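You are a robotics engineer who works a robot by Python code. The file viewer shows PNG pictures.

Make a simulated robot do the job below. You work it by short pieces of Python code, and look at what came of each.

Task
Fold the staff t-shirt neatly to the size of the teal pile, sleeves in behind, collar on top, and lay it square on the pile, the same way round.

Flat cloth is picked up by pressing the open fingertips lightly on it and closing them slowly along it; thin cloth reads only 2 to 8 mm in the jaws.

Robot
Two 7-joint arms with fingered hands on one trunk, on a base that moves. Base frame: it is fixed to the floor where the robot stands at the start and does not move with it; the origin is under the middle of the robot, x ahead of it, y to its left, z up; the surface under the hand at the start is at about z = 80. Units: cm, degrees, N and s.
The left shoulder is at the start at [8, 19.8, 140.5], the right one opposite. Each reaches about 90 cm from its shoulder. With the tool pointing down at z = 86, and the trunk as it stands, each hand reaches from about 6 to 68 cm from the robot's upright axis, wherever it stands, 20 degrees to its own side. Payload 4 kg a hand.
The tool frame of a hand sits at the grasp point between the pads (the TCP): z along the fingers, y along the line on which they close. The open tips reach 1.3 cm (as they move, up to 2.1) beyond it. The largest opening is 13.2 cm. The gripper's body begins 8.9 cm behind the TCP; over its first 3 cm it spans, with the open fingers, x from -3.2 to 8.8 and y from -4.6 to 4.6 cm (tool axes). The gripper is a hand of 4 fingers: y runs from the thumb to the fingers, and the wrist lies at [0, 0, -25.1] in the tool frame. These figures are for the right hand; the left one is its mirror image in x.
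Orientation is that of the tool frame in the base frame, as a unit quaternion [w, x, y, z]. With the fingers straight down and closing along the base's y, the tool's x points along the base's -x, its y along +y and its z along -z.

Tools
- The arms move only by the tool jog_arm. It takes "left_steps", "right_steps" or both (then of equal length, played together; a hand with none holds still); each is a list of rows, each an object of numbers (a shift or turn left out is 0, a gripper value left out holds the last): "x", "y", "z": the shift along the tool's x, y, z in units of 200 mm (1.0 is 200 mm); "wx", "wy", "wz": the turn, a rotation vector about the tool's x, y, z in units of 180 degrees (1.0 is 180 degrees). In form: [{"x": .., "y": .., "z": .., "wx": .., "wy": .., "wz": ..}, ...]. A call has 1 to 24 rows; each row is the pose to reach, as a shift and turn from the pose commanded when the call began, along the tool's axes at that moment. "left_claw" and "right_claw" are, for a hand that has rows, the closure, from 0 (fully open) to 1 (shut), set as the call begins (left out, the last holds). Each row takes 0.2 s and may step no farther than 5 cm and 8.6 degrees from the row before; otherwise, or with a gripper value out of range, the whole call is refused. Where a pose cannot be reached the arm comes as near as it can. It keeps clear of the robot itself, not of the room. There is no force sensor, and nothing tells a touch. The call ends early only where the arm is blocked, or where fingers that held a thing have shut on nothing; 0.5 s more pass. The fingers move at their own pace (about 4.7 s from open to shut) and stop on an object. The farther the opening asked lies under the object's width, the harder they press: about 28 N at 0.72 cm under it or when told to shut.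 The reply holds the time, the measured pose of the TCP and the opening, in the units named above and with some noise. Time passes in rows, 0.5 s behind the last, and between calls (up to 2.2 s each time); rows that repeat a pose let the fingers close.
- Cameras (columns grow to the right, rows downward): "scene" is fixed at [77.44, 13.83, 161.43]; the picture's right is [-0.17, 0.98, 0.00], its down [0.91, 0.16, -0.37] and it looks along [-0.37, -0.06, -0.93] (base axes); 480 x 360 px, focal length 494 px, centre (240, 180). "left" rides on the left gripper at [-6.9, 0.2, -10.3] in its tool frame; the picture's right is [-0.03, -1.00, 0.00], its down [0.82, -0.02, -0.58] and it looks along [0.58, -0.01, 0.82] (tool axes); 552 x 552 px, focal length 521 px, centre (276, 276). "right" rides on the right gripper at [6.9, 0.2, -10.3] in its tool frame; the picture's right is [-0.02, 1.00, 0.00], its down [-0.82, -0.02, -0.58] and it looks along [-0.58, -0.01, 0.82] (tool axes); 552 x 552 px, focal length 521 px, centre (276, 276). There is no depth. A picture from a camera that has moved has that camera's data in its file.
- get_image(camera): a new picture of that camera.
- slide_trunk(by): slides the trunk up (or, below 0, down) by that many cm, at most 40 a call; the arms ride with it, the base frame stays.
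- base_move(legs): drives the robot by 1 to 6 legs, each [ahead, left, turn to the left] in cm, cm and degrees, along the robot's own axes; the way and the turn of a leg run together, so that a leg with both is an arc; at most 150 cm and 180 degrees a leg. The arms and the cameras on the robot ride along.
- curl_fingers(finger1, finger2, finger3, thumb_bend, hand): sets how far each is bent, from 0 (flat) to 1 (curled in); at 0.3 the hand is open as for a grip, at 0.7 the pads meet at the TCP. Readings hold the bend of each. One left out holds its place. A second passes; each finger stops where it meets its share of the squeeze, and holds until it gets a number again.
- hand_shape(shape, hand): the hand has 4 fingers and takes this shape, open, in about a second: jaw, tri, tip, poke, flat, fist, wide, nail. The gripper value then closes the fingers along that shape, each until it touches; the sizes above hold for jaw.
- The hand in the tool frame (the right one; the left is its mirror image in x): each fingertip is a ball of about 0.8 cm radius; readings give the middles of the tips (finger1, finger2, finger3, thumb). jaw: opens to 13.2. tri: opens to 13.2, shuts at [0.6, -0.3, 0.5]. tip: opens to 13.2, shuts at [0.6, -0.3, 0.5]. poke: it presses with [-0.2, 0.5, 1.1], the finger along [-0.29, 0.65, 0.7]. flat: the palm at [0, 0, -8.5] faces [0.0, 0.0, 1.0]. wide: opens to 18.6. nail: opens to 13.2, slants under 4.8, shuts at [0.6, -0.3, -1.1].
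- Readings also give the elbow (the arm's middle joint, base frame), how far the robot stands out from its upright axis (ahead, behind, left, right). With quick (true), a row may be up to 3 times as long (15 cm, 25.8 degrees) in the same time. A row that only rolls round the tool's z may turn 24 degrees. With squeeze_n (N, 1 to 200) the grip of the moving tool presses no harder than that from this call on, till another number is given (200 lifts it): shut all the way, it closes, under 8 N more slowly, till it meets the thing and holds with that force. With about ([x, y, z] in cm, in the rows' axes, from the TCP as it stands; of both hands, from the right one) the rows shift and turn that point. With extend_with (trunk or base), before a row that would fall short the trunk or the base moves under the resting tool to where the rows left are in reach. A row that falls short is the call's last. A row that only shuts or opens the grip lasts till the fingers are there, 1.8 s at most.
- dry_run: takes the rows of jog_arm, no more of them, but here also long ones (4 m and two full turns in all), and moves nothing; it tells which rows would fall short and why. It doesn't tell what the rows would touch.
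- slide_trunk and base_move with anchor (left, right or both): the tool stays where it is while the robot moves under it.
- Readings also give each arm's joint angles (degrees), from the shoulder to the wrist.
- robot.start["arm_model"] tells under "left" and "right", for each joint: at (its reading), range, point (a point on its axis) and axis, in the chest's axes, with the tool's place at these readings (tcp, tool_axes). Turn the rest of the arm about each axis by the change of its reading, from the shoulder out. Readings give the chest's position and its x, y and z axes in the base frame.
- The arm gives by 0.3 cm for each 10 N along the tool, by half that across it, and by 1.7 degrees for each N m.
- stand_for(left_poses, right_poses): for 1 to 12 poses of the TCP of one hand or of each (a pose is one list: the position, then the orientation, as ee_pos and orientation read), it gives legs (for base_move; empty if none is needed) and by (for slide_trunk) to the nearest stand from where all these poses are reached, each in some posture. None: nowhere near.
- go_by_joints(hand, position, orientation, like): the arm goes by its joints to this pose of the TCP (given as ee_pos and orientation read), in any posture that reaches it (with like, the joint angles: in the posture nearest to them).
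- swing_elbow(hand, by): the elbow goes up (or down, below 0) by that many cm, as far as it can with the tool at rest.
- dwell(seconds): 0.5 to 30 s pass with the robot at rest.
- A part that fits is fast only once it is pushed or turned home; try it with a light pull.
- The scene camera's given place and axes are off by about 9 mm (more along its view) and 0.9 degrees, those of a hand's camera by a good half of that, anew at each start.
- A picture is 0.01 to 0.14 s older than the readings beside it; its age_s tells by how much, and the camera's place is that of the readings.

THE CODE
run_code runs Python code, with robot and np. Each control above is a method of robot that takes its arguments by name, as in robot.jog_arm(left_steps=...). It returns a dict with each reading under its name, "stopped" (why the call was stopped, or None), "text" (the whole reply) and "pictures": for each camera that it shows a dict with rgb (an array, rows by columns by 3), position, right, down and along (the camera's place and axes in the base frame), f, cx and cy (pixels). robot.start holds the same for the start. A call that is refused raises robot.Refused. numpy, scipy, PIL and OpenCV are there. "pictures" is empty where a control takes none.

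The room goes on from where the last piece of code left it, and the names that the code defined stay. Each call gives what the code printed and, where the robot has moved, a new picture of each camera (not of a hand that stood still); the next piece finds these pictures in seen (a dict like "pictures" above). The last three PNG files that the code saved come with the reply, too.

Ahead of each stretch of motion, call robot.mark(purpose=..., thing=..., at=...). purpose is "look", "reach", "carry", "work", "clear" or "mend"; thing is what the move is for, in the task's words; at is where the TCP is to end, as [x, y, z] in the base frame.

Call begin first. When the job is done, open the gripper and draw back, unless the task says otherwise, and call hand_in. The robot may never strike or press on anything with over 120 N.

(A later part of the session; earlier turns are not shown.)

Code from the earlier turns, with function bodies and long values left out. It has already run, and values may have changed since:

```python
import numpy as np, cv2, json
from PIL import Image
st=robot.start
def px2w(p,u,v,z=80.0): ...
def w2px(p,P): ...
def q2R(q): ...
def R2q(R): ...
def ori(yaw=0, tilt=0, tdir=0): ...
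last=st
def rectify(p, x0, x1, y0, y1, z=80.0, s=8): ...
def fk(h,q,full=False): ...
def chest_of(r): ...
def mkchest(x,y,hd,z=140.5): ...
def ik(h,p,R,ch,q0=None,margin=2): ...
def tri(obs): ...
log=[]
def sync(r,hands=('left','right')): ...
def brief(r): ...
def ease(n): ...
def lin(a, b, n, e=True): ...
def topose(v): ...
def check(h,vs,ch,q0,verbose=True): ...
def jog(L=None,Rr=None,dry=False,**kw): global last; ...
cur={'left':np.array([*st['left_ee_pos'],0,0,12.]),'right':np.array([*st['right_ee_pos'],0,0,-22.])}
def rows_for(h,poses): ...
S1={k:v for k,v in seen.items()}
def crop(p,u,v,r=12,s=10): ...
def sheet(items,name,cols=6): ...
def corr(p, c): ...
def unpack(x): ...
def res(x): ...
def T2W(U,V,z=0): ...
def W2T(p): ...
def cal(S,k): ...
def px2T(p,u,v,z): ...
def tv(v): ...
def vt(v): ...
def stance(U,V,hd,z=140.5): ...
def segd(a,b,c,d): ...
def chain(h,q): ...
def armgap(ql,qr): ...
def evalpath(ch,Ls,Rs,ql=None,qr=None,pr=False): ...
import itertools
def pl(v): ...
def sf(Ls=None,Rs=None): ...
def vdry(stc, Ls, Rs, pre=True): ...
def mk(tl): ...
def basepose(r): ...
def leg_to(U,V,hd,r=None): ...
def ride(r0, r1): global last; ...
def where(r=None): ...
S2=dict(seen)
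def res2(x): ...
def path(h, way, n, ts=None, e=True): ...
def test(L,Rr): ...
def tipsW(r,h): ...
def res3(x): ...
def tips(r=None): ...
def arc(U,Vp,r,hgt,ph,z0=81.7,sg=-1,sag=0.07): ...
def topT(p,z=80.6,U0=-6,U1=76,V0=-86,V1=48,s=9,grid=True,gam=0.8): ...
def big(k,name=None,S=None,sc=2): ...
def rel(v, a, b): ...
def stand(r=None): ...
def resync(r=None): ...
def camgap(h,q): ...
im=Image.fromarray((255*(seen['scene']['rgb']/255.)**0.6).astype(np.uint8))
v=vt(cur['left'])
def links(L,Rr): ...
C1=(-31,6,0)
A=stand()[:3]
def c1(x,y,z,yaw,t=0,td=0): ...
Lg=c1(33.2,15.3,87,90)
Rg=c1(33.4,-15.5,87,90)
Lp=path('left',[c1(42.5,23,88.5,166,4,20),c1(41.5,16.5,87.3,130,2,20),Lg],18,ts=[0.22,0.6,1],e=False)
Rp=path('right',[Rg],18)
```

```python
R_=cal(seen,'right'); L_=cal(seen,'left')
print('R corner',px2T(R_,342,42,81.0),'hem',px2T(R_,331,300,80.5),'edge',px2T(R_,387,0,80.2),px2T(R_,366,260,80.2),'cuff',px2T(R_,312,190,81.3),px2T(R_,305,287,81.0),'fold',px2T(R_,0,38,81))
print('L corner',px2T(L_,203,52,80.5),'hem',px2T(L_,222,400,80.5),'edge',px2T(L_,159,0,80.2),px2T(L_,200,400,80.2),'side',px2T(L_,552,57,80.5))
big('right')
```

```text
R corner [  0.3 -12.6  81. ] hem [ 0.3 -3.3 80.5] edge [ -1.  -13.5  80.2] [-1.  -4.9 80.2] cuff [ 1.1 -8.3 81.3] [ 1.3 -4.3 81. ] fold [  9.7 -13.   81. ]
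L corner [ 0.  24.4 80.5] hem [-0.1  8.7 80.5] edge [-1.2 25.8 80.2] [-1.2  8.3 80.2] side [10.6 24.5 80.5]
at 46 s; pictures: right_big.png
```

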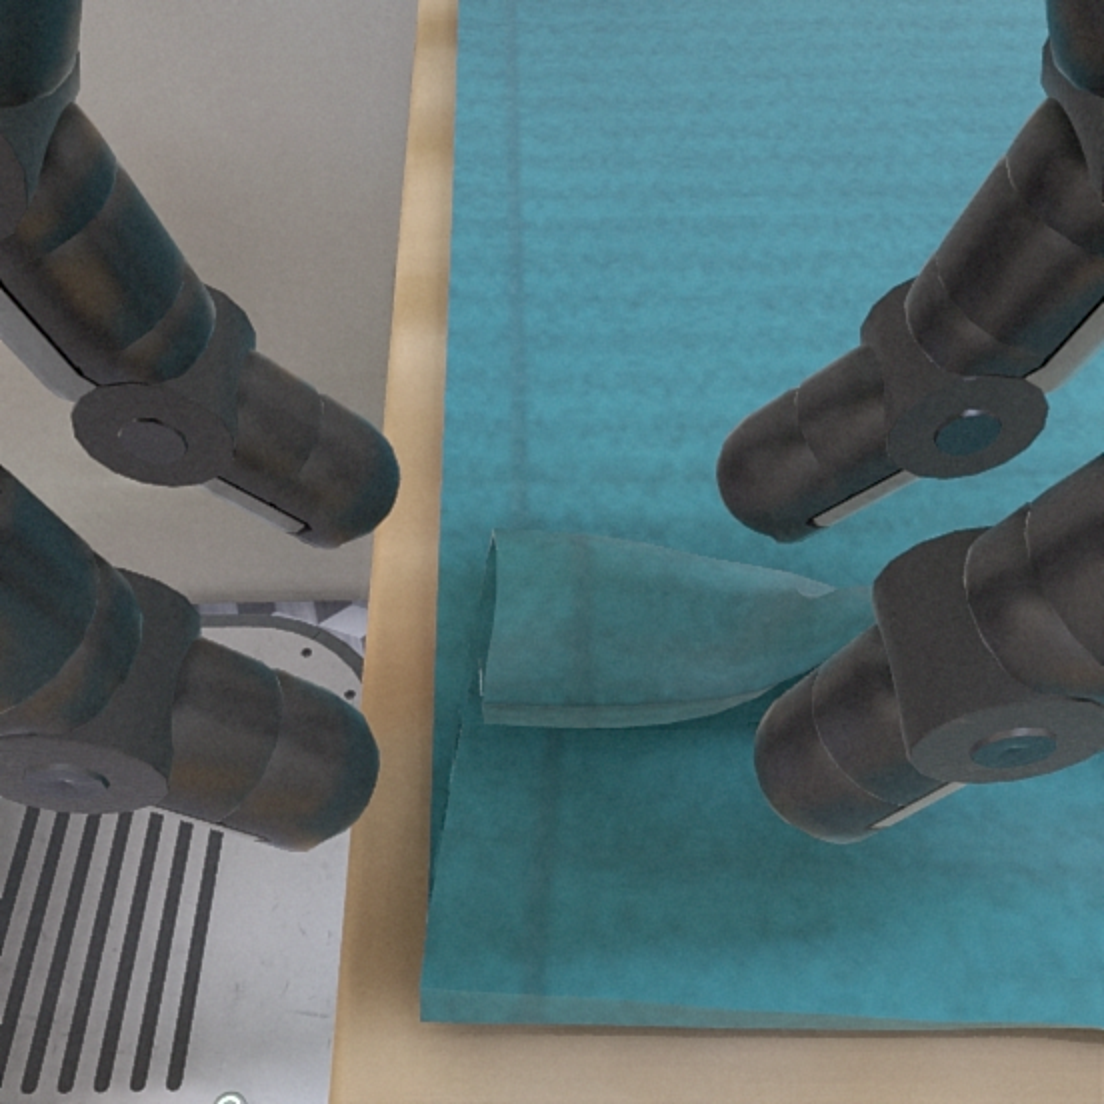

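```python
Lp=path('left',[(1.85,21.4,82.4,90,2,0),(1.85,21.4,81.45,90,2,0)],7,ts=[0.62,1])
Rp=path('right',[(2.3,-9.6,82.4,90,2,0),(2.3,-9.6,81.45,90,2,0)],7,ts=[0.62,1])
r=jog(Lp,Rp); where(); tips()
if not r['stopped']:
    robot.mark(purpose='work',thing='pinch the hem and fold it up to the shoulders',at=T2W(64,-9.6,83.5).round(1).tolist())
    Lp=path('left',[(3.25,21.4,81.45,90,2,0)],5,e=False); Lp+=[Lp[-1]]*3
    Rp=path('right',[(4.05,-9.6,81.45,90,2,0)],6,e=False); Rp+=[Rp[-1]]*2
    r=jog(Lp,Rp,left_claw=1.0,right_claw=1.0); where(); tips()
```

```text
t 47.9 stand [-31.3   6.2] -0.5 z 129.07 stopped None
left [ 1.71 21.37 81.55] cmd [ 1.85 21.4  81.45 90.    2.    0.  ] oerr 0.2 w 2.98 q [-10.0, -51.7, 63.8, 91.5, 134.7, 127.1, -34.7]
right [ 2.28 -9.62 81.8 ] cmd [ 2.3  -9.6  81.45 90.    2.    0.  ] oerr 0.6 w 3.72 q [-9.8, -52.5, 67.1, 88.5, 135.4, 125.3, -34.8]
left tips tool [[-1.83, 2.35, 0.53], [1.76, 2.41, 0.53], [1.75, -2.28, 0.54], [-1.83, -2.35, 0.47]] 
   table [[-0.62, 23.19, 80.93], [-0.68, 19.6, 80.95], [4.01, 19.61, 81.09], [4.07, 23.19, 81.15]] bend [0.61, 0.61, 0.61, 0.61]
right tips tool [[1.79, 2.63, 0.46], [-1.8, 2.8, 0.5], [-1.82, -2.54, 0.41], [1.79, -2.66, 0.52]] 
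   table [[-0.32, -11.41, 81.23], [-0.49, -7.82, 81.17], [4.84, -7.8, 81.5], [4.96, -11.41, 81.4]] bend [0.59, 0.58, 0.59, 0.59]
t 50.0 stand [-31.3   6.2] -0.5 z 129.06 stopped None
left [ 3.11 21.37 81.66] cmd [ 3.25 21.4  81.45 90.    2.    0.  ] oerr 0.3 w 0.0 q [-9.4, -49.0, 64.5, 88.7, 134.3, 127.9, -35.8]
right [ 3.99 -9.61 81.87] cmd [ 4.05 -9.6  81.45 90.    2.    0.  ] oerr 0.4 w 0.03 q [-9.2, -48.9, 67.7, 84.9, 134.9, 126.3, -36.0]
left tips tool [[-1.81, 1.03, 0.61], [1.86, 1.04, 0.64], [1.75, -0.59, 0.55], [-1.89, -0.67, 0.64]] 
   table [[2.1, 23.17, 81.0], [2.1, 19.5, 80.99], [3.72, 19.61, 81.14], [3.8, 23.25, 81.03]] bend [0.69, 0.69, 0.71, 0.7]
right tips tool [[1.83, 0.97, 0.61], [-1.78, 1.2, 0.51], [-1.79, -0.88, 0.35], [1.84, -0.8, 0.61]] 
   table [[3.04, -11.44, 81.22], [2.81, -7.83, 81.31], [4.88, -7.82, 81.55], [4.81, -11.45, 81.3]] bend [0.69, 0.67, 0.7, 0.7]
at 50 s; pictures: scene, right, left
```

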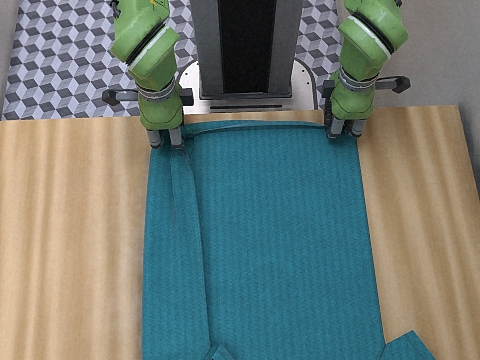

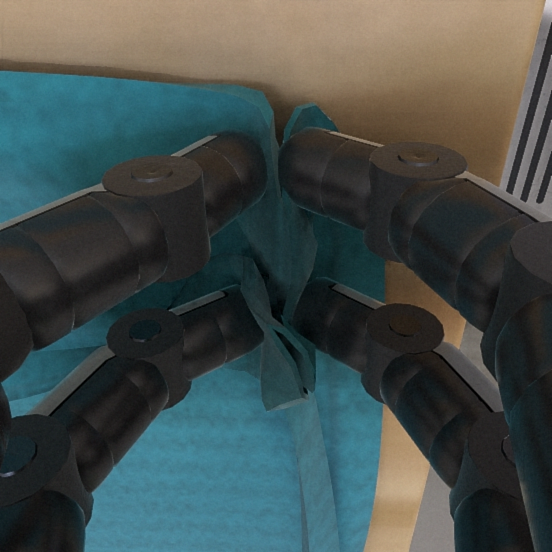

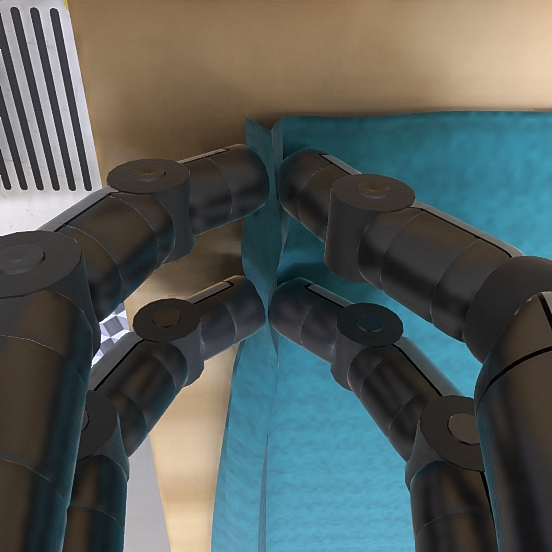

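```python
big('right',sc=2.4); big('left',sc=2.4)
R_=cal(seen,'right'); print([px2T(R_,u,v,80.5) for u,v in [(385,265),(384,400),(372,550),(335,125),(305,103)]])
```

```text
[array([ 1.4, -8.5, 80.5]), array([ 0.9, -3.6, 80.5]), array([ 0.5,  4.9, 80.5]), array([  2.8, -11.9,  80.5]), array([  3.4, -12.4,  80.5])]
at 50 s; pictures: right_big.png, left_big.png
```

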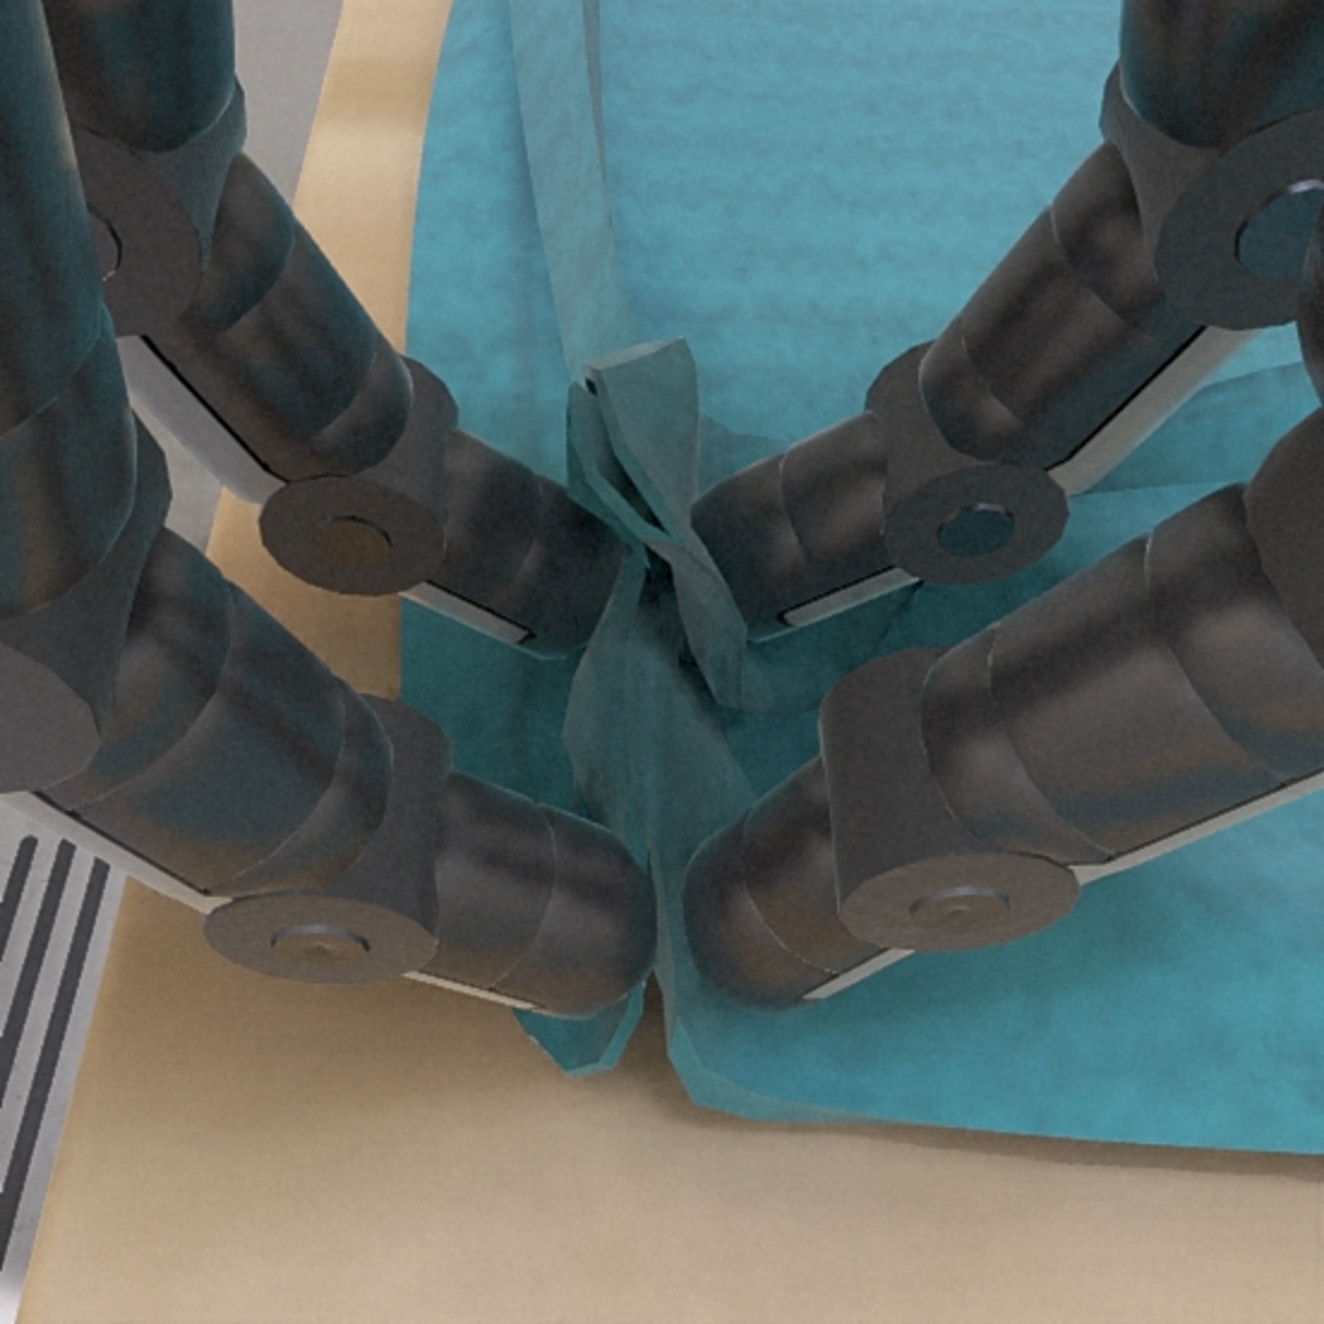

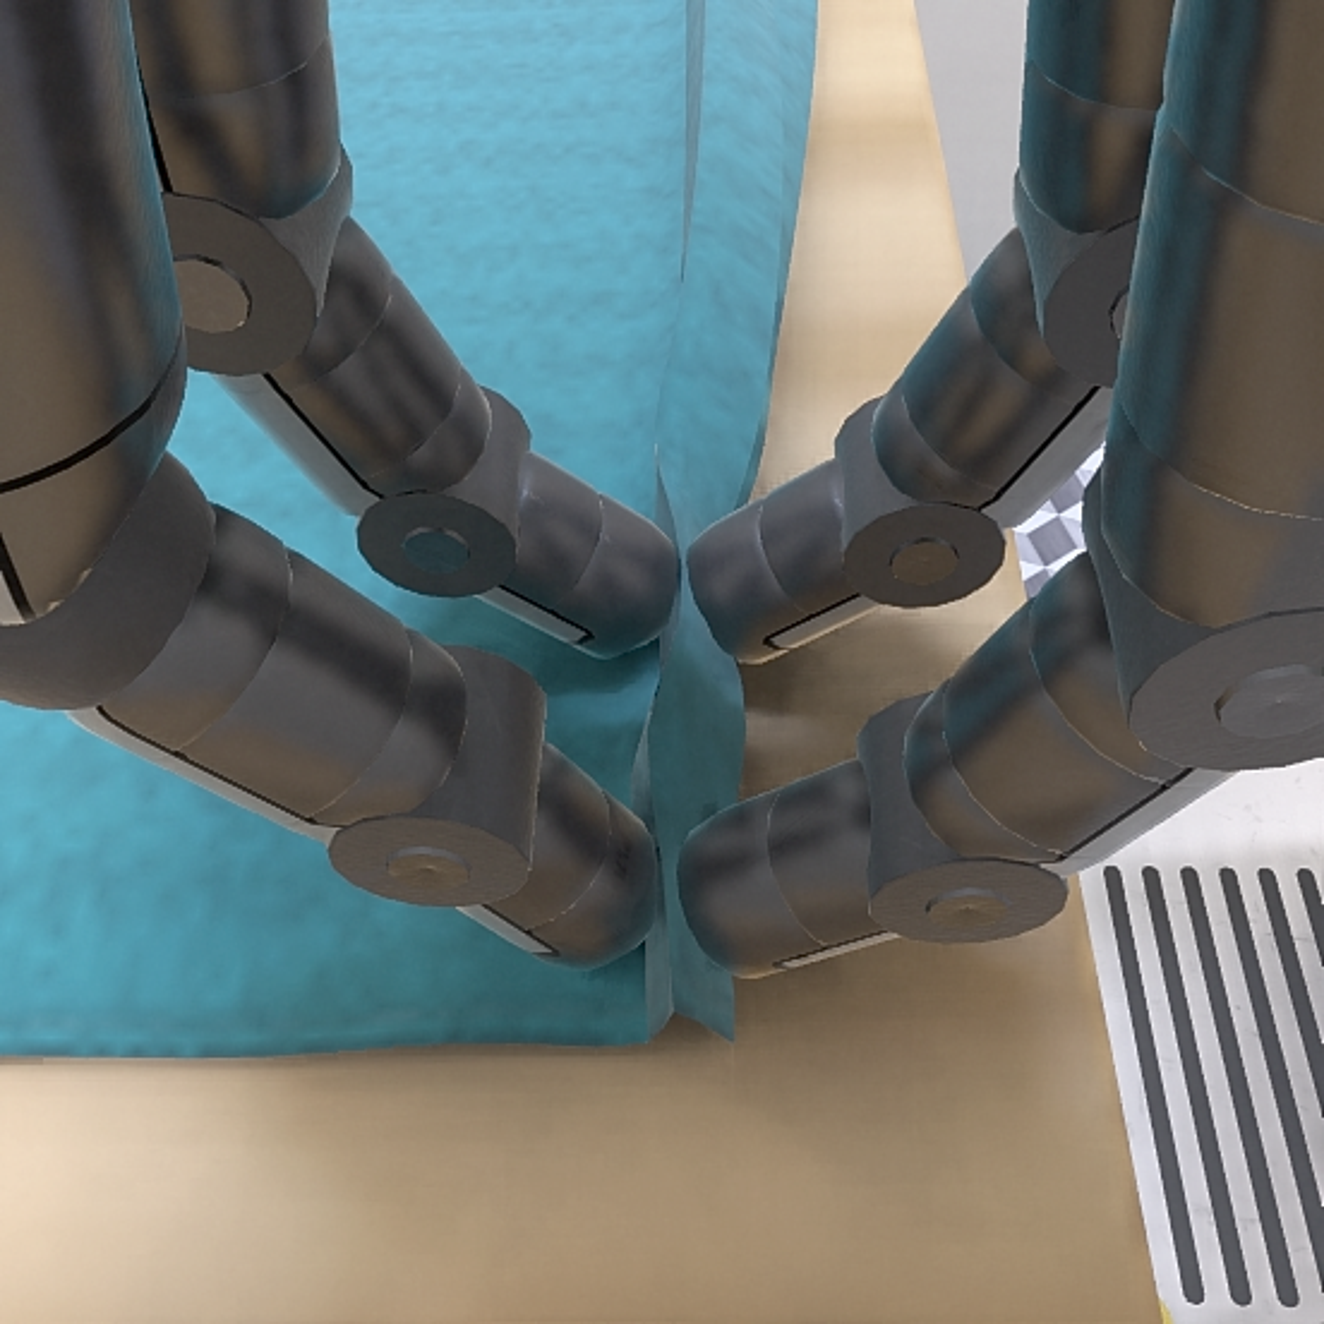

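```python
Lp=path('left',[(6,21.5,85.5,90,5,0),(12.5,21.5,93.5,90,13,0),(20.5,21.5,102.5,90,20,0)],13,ts=[0.2,0.56,1])
Rp=path('right',[(6.7,-9.7,85.5,90,5,0),(13.2,-9.8,93.5,90,13,0),(21.2,-9.8,102.5,90,20,0)],13,ts=[0.2,0.56,1])
links(Lp,Rp)
if test(Lp,Rp):
    r=jog(Lp,Rp)
    if r['stopped']: resync()
    where()
```

```text
left link end [[-4.5, 21.7], [-4.4, 21.6], [-4.0, 21.5], [-3.1, 21.2], [-1.9, 21.0], [-0.4, 20.7], [1.0, 20.5]]
right link end [[-4.4, -21.7], [-4.3, -21.6], [-3.9, -21.4], [-2.9, -21.2], [-1.6, -21.0], [0.1, -20.7], [1.5, -20.5]]
left max step 2.79 2.3; right max step 2.8 2.3; ik 0.0 0.0 gap 31.1
every row is in reach
t 53.6 stand [-31.    6.2] -0.5 z 129.06 stopped None
left [ 20.42  21.47 102.57] cmd [ 20.5  21.5 102.5  90.   20.   -0. ] oerr 0.3 w 0.0 q [-6.6, -25.0, 87.5, 67.8, 121.0, 143.4, -50.5]
right [ 21.12  -9.75 102.59] cmd [ 21.2  -9.8 102.5  90.   20.   -0. ] oerr 0.2 w 0.03 q [-6.7, -23.4, 87.8, 65.0, 123.3, 140.7, -49.6]
at 54 s; pictures: scene, right, left
```

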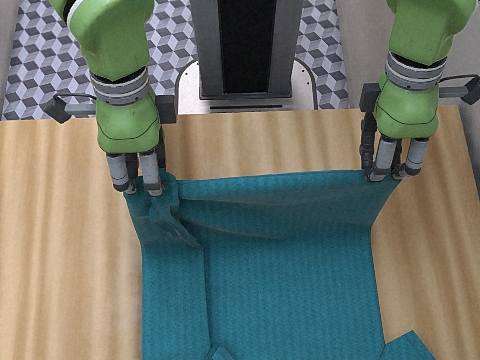

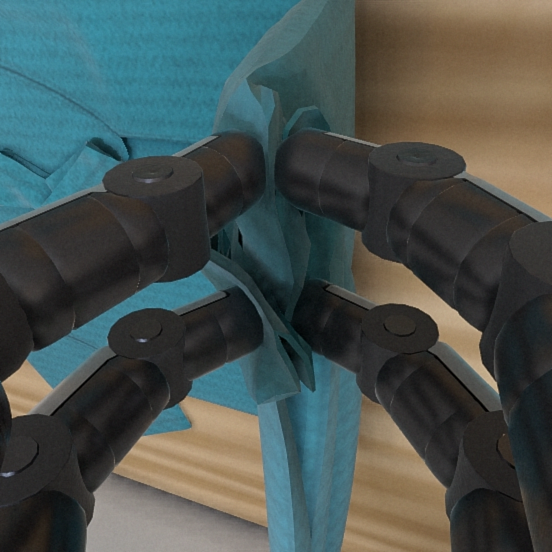

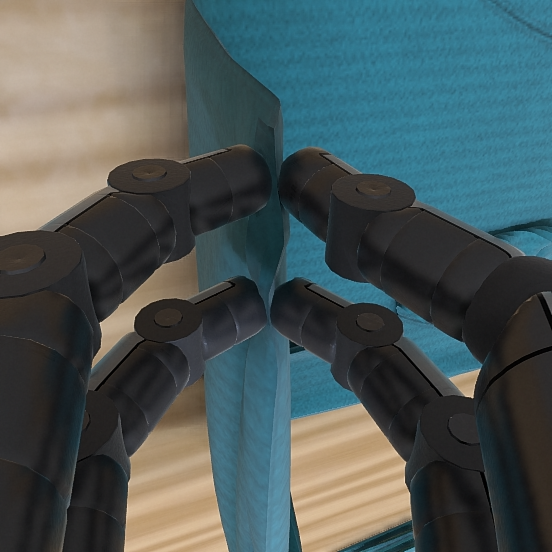

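```python
robot.mark(purpose='work',thing='fold the hem up to the shoulders',at=T2W(62.5,-9.8,83.6).round(1).tolist())
r0=last; r=robot.base_move(legs=[leg_to(-6,6.2,-0.5)]); ride(r0,r); where()
if not r['stopped']:
    Lp=path('left',[(54.5,21.5,92.5,90,13,0),(63.3,21.5,83.6,90,7,0)],13,ts=[0.52,1])
    Rp=path('right',[(54.3,-9.8,92.5,90,13,0),(62.5,-9.8,83.6,90,7,0)],13,ts=[0.52,1])
    if test(Lp,Rp):
        r=jog(Lp,Rp)
        if r['stopped']: resync()
        where()
```

```text
t 56.7 stand [-5.8  6.1] -0.6 z 129.05 stopped None
left [ 45.66  21.29 102.43] cmd [ 45.66  21.29 102.43  89.89  20.    -0.11] oerr 0.5 w 0.0 q [-6.6, -24.9, 87.4, 67.7, 121.1, 143.3, -50.5]
right [ 46.3   -9.93 102.47] cmd [ 46.3   -9.93 102.47  89.89  20.    -0.11] oerr 0.1 w 0.03 q [-6.7, -23.3, 87.7, 65.0, 123.3, 140.6, -49.5]
left max step 2.48 1.2; right max step 2.39 1.2; ik 0.0 0.0 gap 31.2
every row is in reach
t 60.5 stand [-5.8  6.2] -0.6 z 129.06 stopped None
left [63.27 21.48 83.74] cmd [63.3 21.5 83.6 90.   7.  -0. ] oerr 0.3 w 0.0 q [-3.7, 39.5, 23.8, 27.9, 148.2, 100.9, -26.9]
right [62.42 -9.76 83.77] cmd [62.5 -9.8 83.6 90.   7.  -0. ] oerr 0.4 w 0.06 q [-4.5, 37.2, 26.8, 27.7, 148.0, 101.5, -27.6]
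at 61 s; pictures: scene, right, left
```

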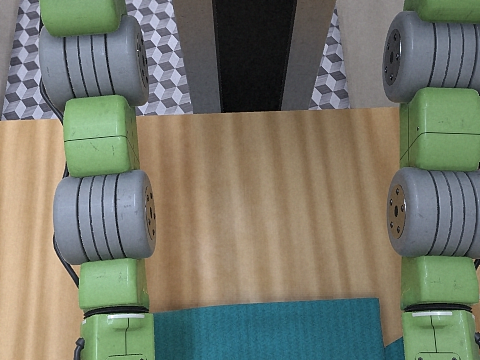

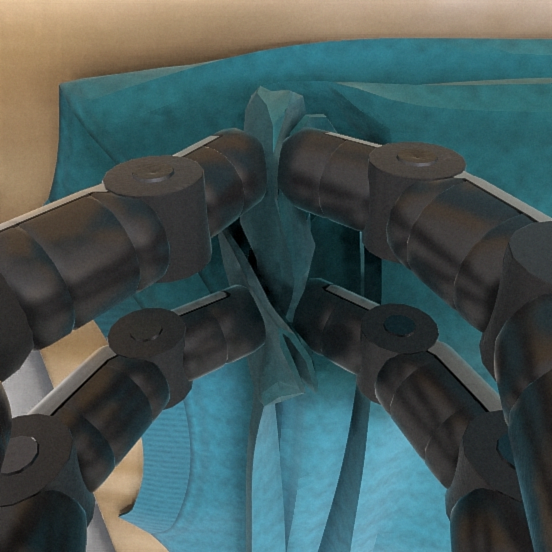

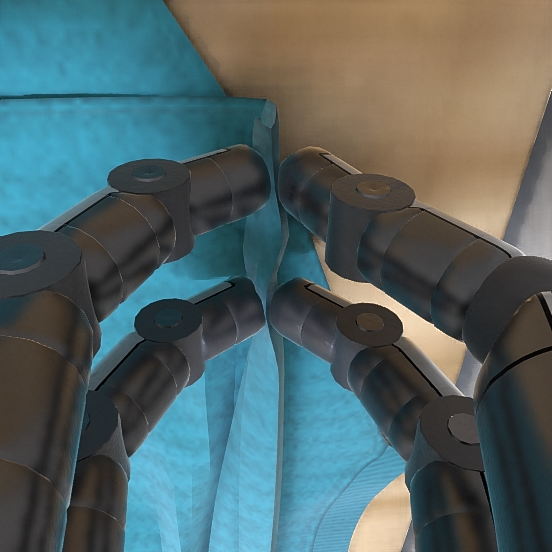

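```python
Image.fromarray(topT(cal(seen,'scene'),z=81,U0=20,U1=48,V0=-25,V1=35,s=20)).save('top.png'); big('right',sc=2); big('left',sc=2)
R_=cal(seen,'right'); L_=cal(seen,'left')
print('shoulder corner',px2T(R_,60,84,80.8),'collar edge',px2T(R_,140,450,80.5),px2T(R_,118,515,80.5),'fold',px2T(R_,400,38,80.8),px2T(R_,552,38,80.8))
print('left',px2T(L_,0,98,81),px2T(L_,228,95,80.5),px2T(L_,165,0,80.5),px2T(L_,403,472,80.5))
```

```text
shoulder corner [ 68.1 -12.4  80.8] collar edge [68.7  2.4 80.5] [70.7  7.7 80.5] fold [ 60.1 -13.5  80.8] [ 57.1 -13.5  80.8]
left [57.  24.5 81. ] [62.4 24.4 80.5] [61.  26.5 80.5] [70.1  6.8 80.5]
at 61 s; pictures: top.png, right_big.png, left_big.png
```

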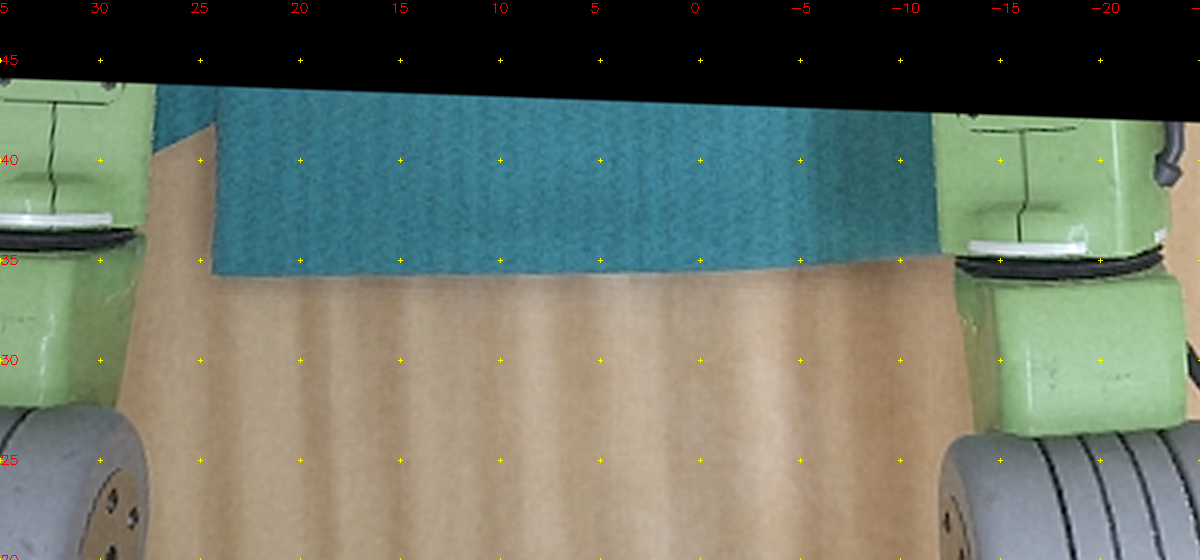

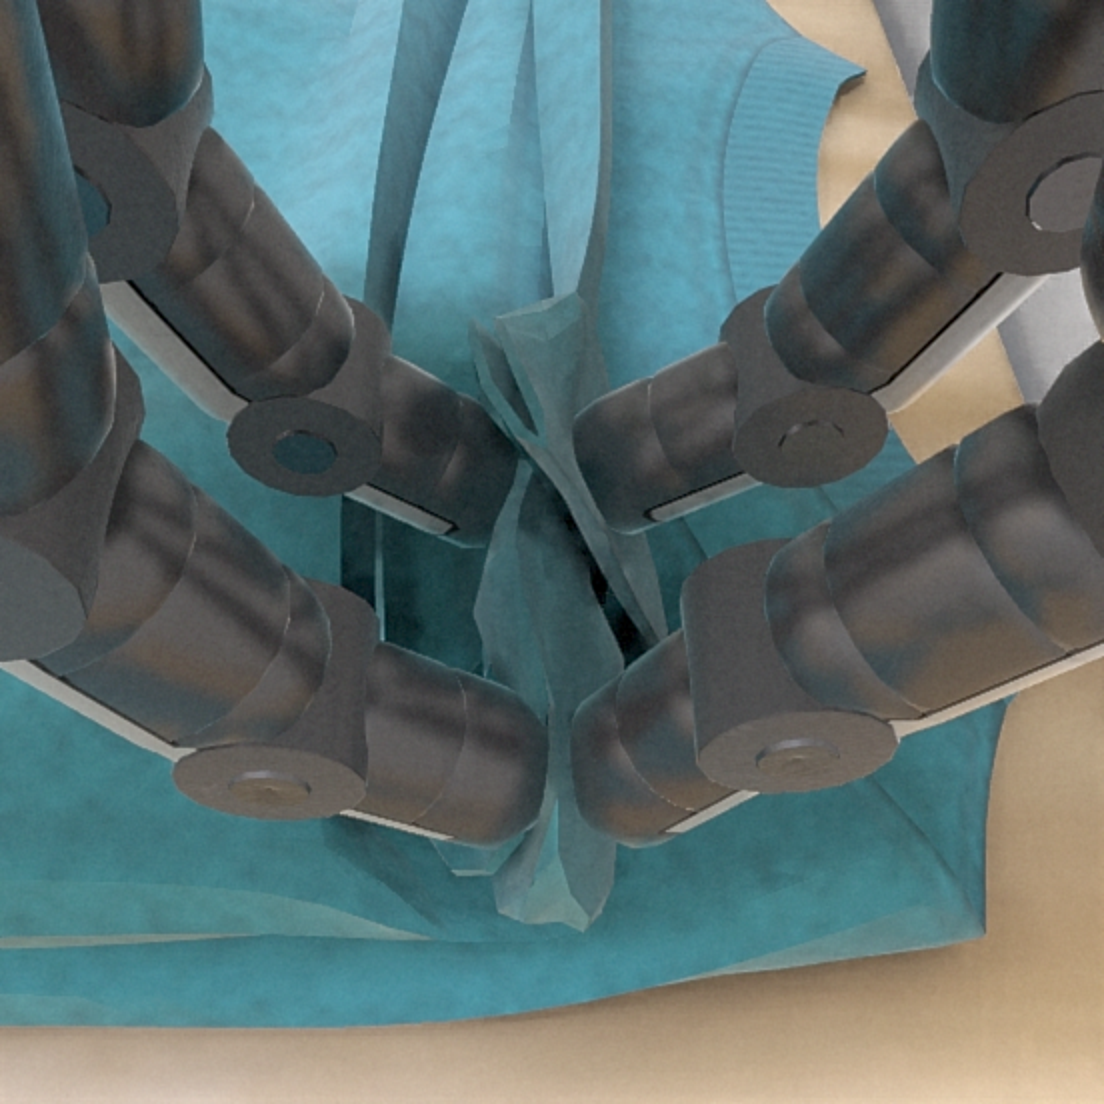

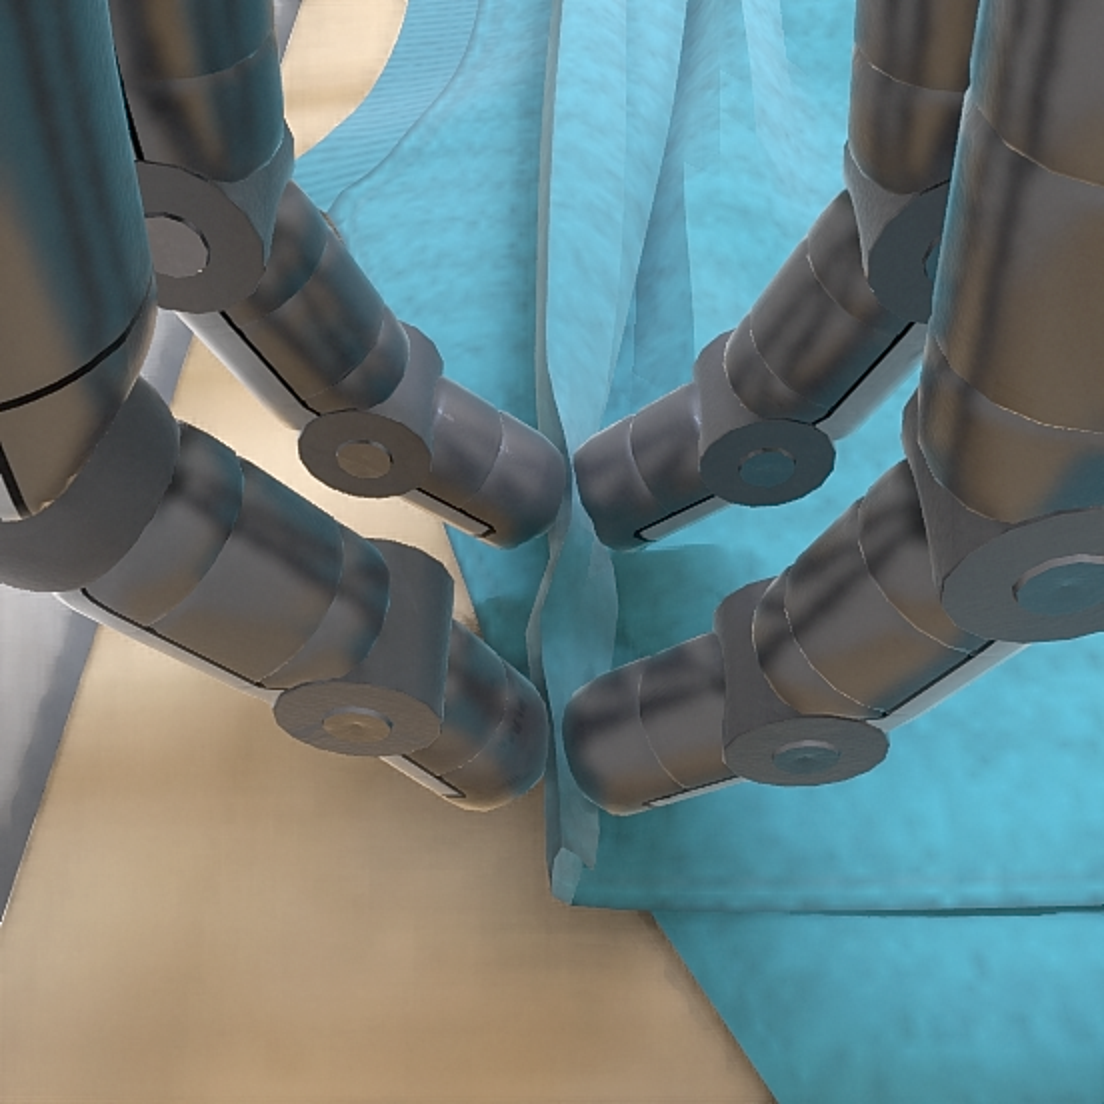

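```python
robot.mark(purpose='clear',thing='let go of the hem',at=T2W(62,-9.8,89).round(1).tolist())
Lp=path('left',[(63.6,21.5,83.6,90,7,0),(65.4,21.5,83.4,90,9,0),(64.5,21.5,86,90,9,0),(62,20,90,94,9,0)],13,ts=[2/13,7/13,10/13,1],e=False)
Rp=path('right',[(62.8,-9.8,83.6,90,7,0),(65.2,-9.8,83.6,90,9,0),(64.3,-9.9,86,90,9,0),(61.5,-11,90,86,9,0)],13,ts=[2/13,7/13,10/13,1],e=False)
if test(Lp,Rp):
    r=jog(Lp,Rp,left_claw=0.76,right_claw=0.76)
    if r['stopped']: resync()
    where()
QL=np.array([0,30,30,40,140,110,90.]); QR=np.array([0,-20,60,70,130,130,30.])
res_=[]
Ls=[(62.5,-10,81.8,180,4,0)]; Rs=[(38.6,-10,81.8,0,0,0)]
for U,V,hd,z in itertools.product((-6,-9),(2,6,10),(-15,-25,-35),(120,125,129)):
    if U-2.6*np.cos(np.radians(hd))+13*abs(np.sin(np.radians(hd)))>-3.3: continue
    e=evalpath(stance(U,V,hd,z),Ls,Rs,QL,QR); res_.append(((U,V,hd,z),tuple(float(a) for a in e)))
res_.sort(key=lambda a:(a[1][0]+a[1][1])*3-a[1][2]); [print(a) for a in res_[:12]]
```

```text
left max step 1.96 1.9; right max step 2.0 1.9; ik 0.0 0.0 gap 31.0
every row is in reach
t 63.6 stand [-5.9  6.1] -0.6 z 129.06 stopped None
left [61.88 20.01 90.13] cmd [62. 20. 90. 94.  9. -0.] oerr 0.2 w 3.22 q [-5.3, 30.1, 38.3, 34.8, 140.7, 115.2, -28.3]
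right [ 61.41 -11.    90.18] cmd [ 61.5 -11.   90.   86.    9.   -0. ] oerr 0.3 w 3.25 q [-3.4, 28.6, 40.8, 33.6, 141.5, 114.7, -31.2]
((-9, 10, -35, 129), (0.1, 0.0, 13.1))
((-6, 6, -15, 120), (0.0, 0.0, 12.1))
((-9, 10, -35, 125), (0.0, 0.0, 11.9))
((-9, 10, -35, 120), (0.0, 0.0, 11.5))
((-9, 6, -25, 125), (0.3, 0.0, 12.1))
((-9, 2, -25, 129), (0.0, 0.0, 11.1))
((-6, 2, -15, 125), (0.0, 0.0, 11.0))
((-9, 6, -25, 120), (0.0, 0.0, 11.0))
((-9, 6, -35, 129), (0.0, 0.0, 10.9))
((-6, 2, -15, 120), (0.0, 0.0, 10.5))
((-9, 6, -35, 125), (0.0, 0.0, 10.5))
((-9, 6, -35, 120), (0.0, 0.0, 10.4))
at 64 s; pictures: scene, right, left
```

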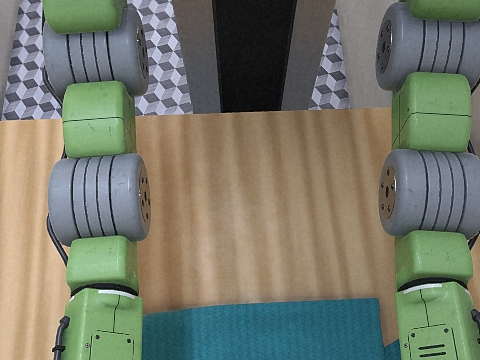

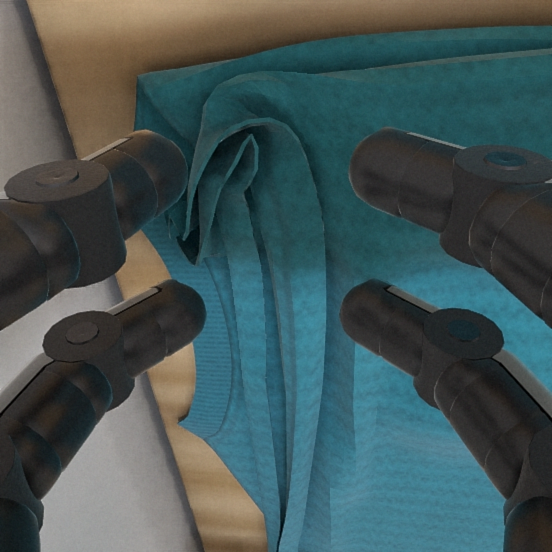

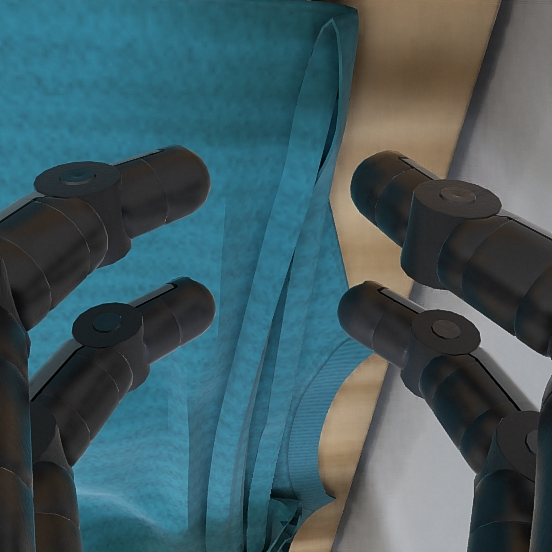

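```python
S5=dict(seen)
a=topT(cal(seen,'right'),z=81.3,U0=50,U1=74,V0=-17,V1=28,s=26,gam=0.65); b=topT(cal(seen,'left'),z=81.0,U0=50,U1=74,V0=-17,V1=28,s=26,gam=0.7)
Image.fromarray(np.vstack([a,b])).save('top.png'); big('right',sc=2.4); big('left',sc=2)
```

```text
at 64 s; pictures: top.png, right_big.png, left_big.png
```

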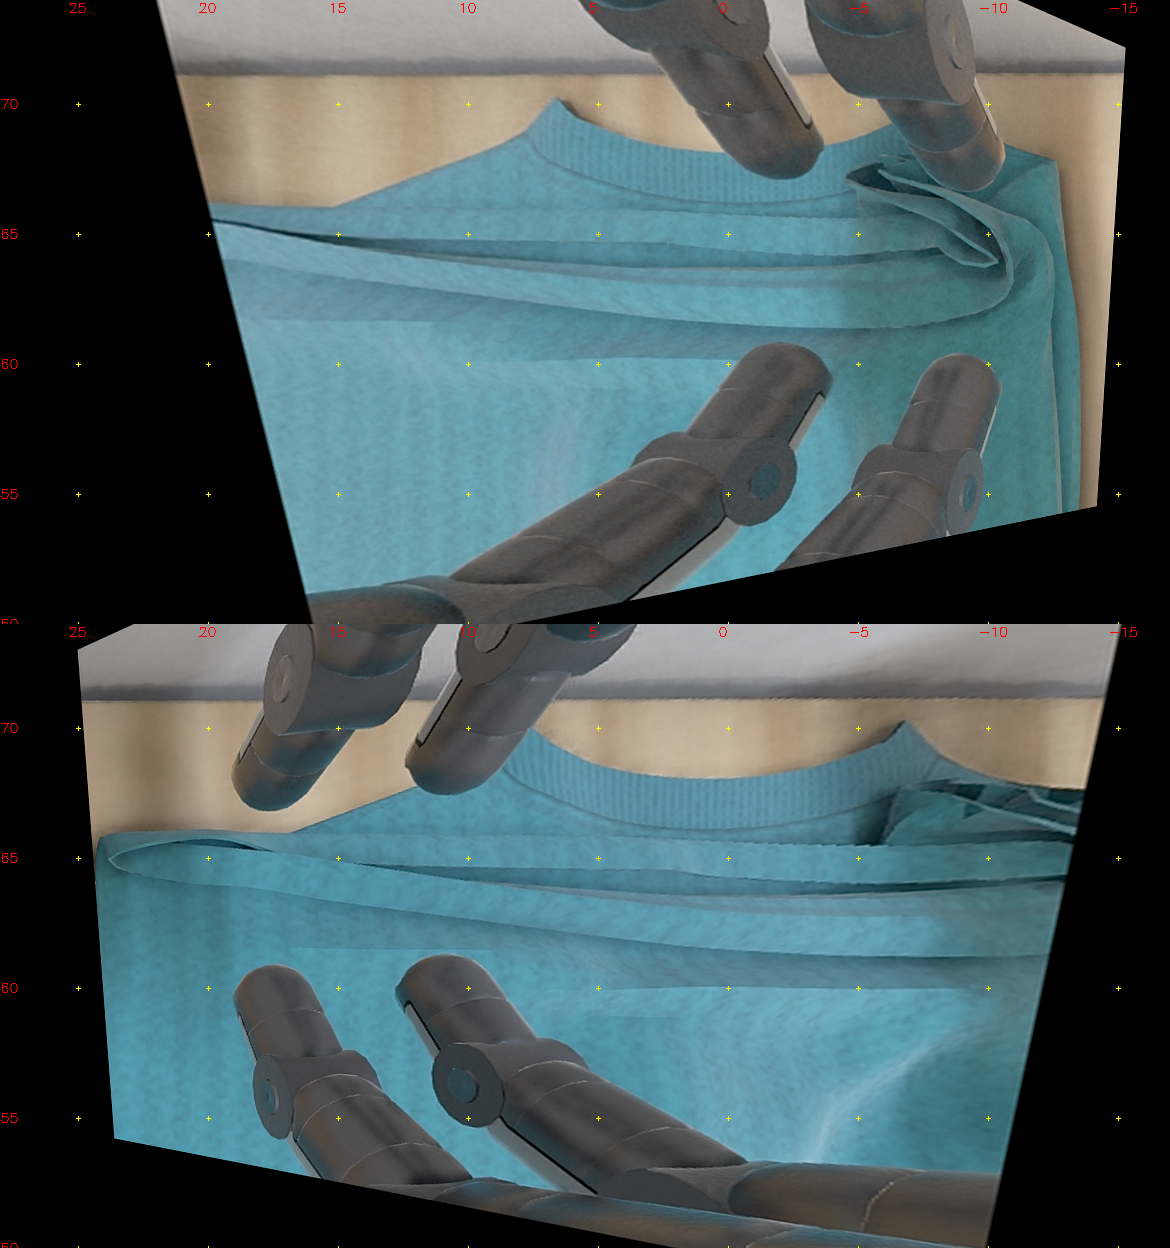

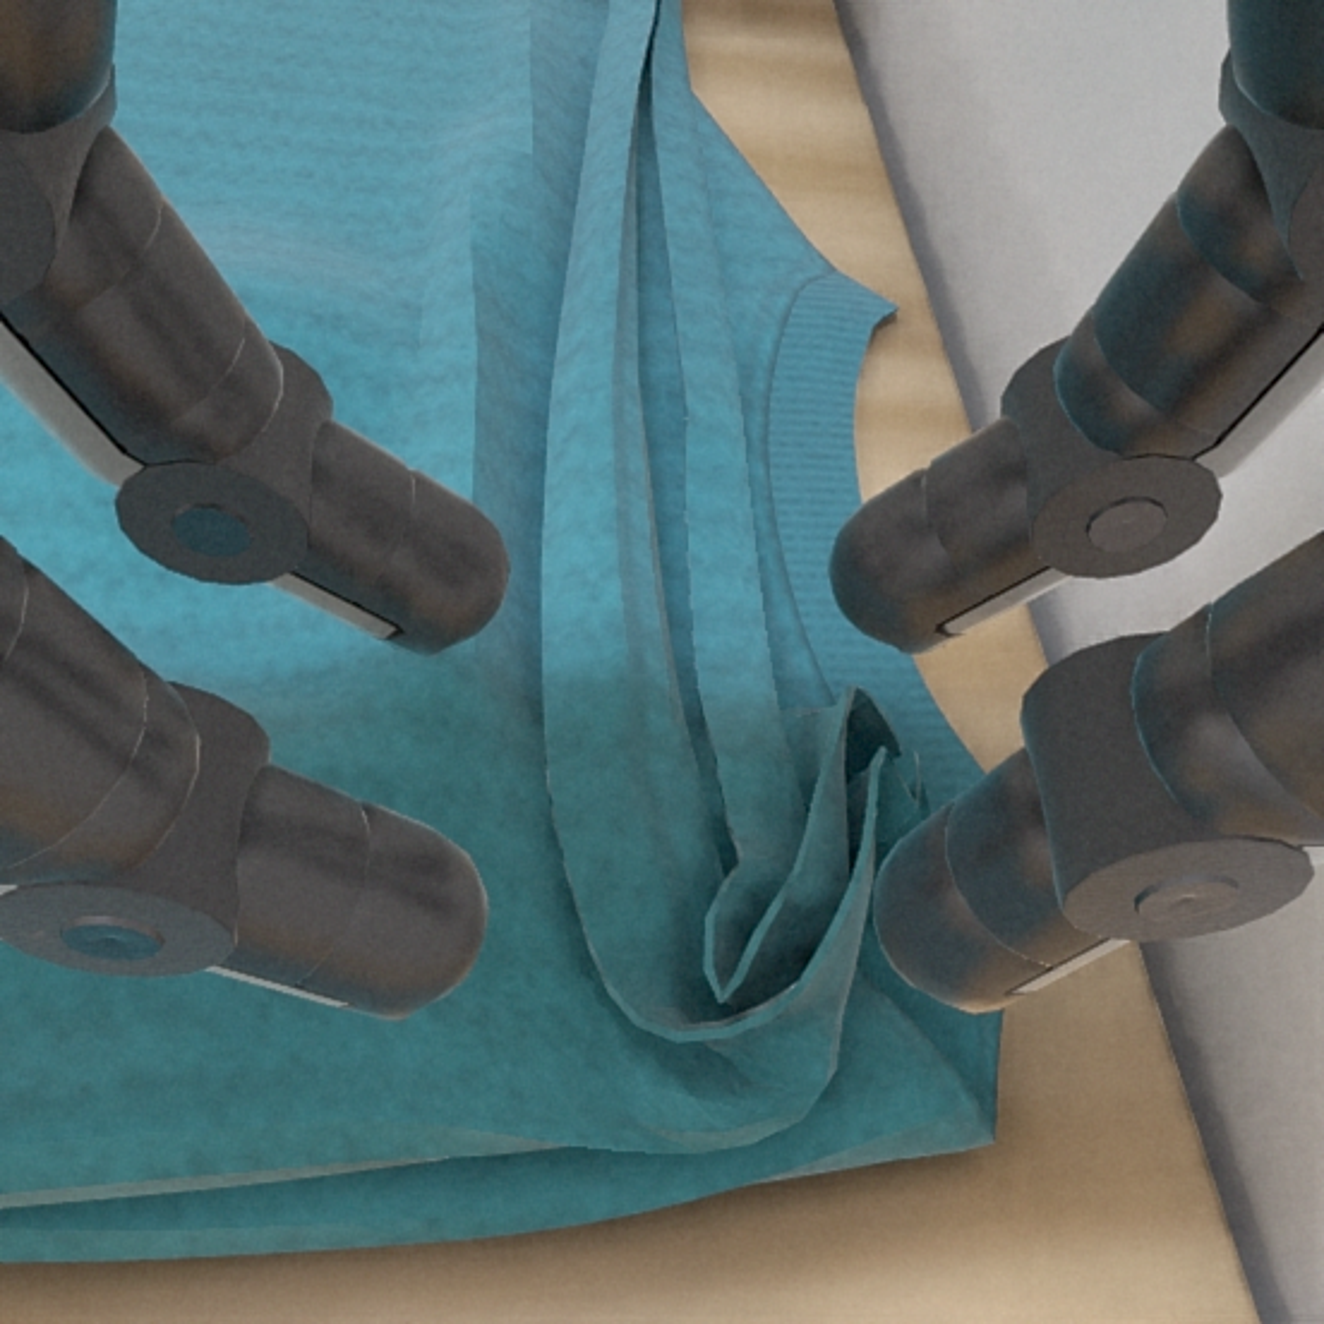

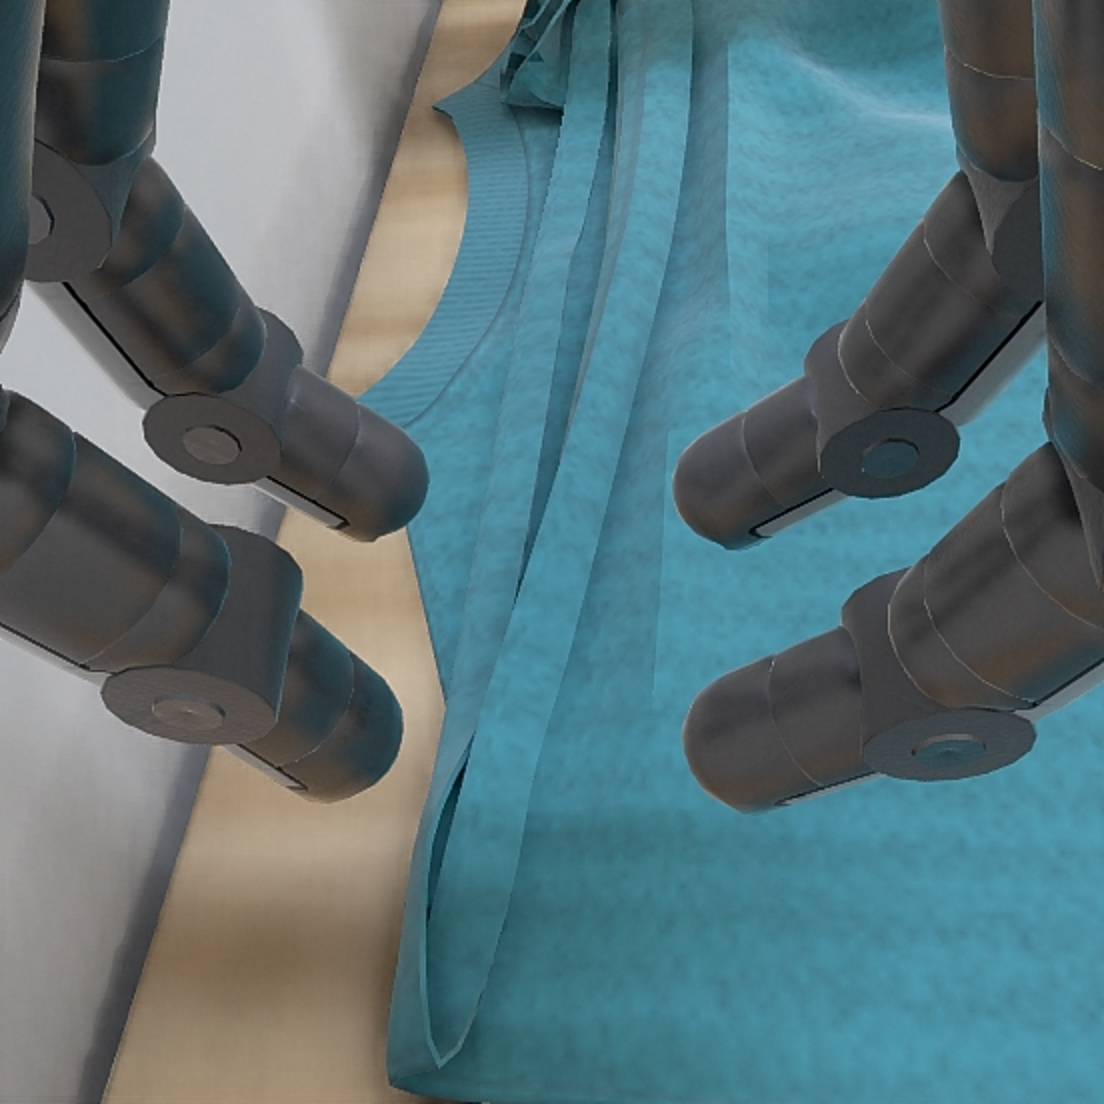

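```python
A1=cal(S1,'right'); A2=cal(S2,'right'); A3=cal(S2,'left')
def ncc(z,box,pa,pb):
    a=topT(pa,z=z,U0=box[0],U1=box[1],V0=box[2],V1=box[3],s=10,grid=False).astype(float); b=topT(pb,z=z,U0=box[0],U1=box[1],V0=box[2],V1=box[3],s=10,grid=False).astype(float)
    a=a[...,0]; b=b[...,0]; m=(a>0)&(b>0); a=a[m]-a[m].mean(); b=b[m]-b[m].mean(); return round(float(a@b/np.sqrt((a@a)*(b@b))),2)
print([(z,ncc(z,(36,40,-69,-62),A1,A2)) for z in np.arange(82,86.1,0.4).round(1)])
ims=[topT(A1,z=83.6,U0=22,U1=72,V0=-85,V1=-40,s=16),topT(A1,z=81.8,U0=22,U1=72,V0=-85,V1=-40,s=16)]
Image.fromarray(np.hstack(ims)).save('top.png')
ims=[topT(A3,z=83.6,U0=22,U1=72,V0=-85,V1=-40,s=16),topT(A2,z=83.6,U0=22,U1=72,V0=-85,V1=-40,s=16)]
Image.fromarray(np.hstack(ims)).save('top2.png')
```

```text
[(np.float64(82.0), 0.29), (np.float64(82.4), 0.51), (np.float64(82.8), 0.79), (np.float64(83.2), 0.92), (np.float64(83.6), 0.81), (np.float64(84.0), 0.54), (np.float64(84.4), 0.49), (np.float64(84.8), 0.49), (np.float64(85.2), 0.38), (np.float64(85.6), 0.19), (np.float64(86.0), 0.09)]
at 64 s; pictures: top.png, top2.png
```

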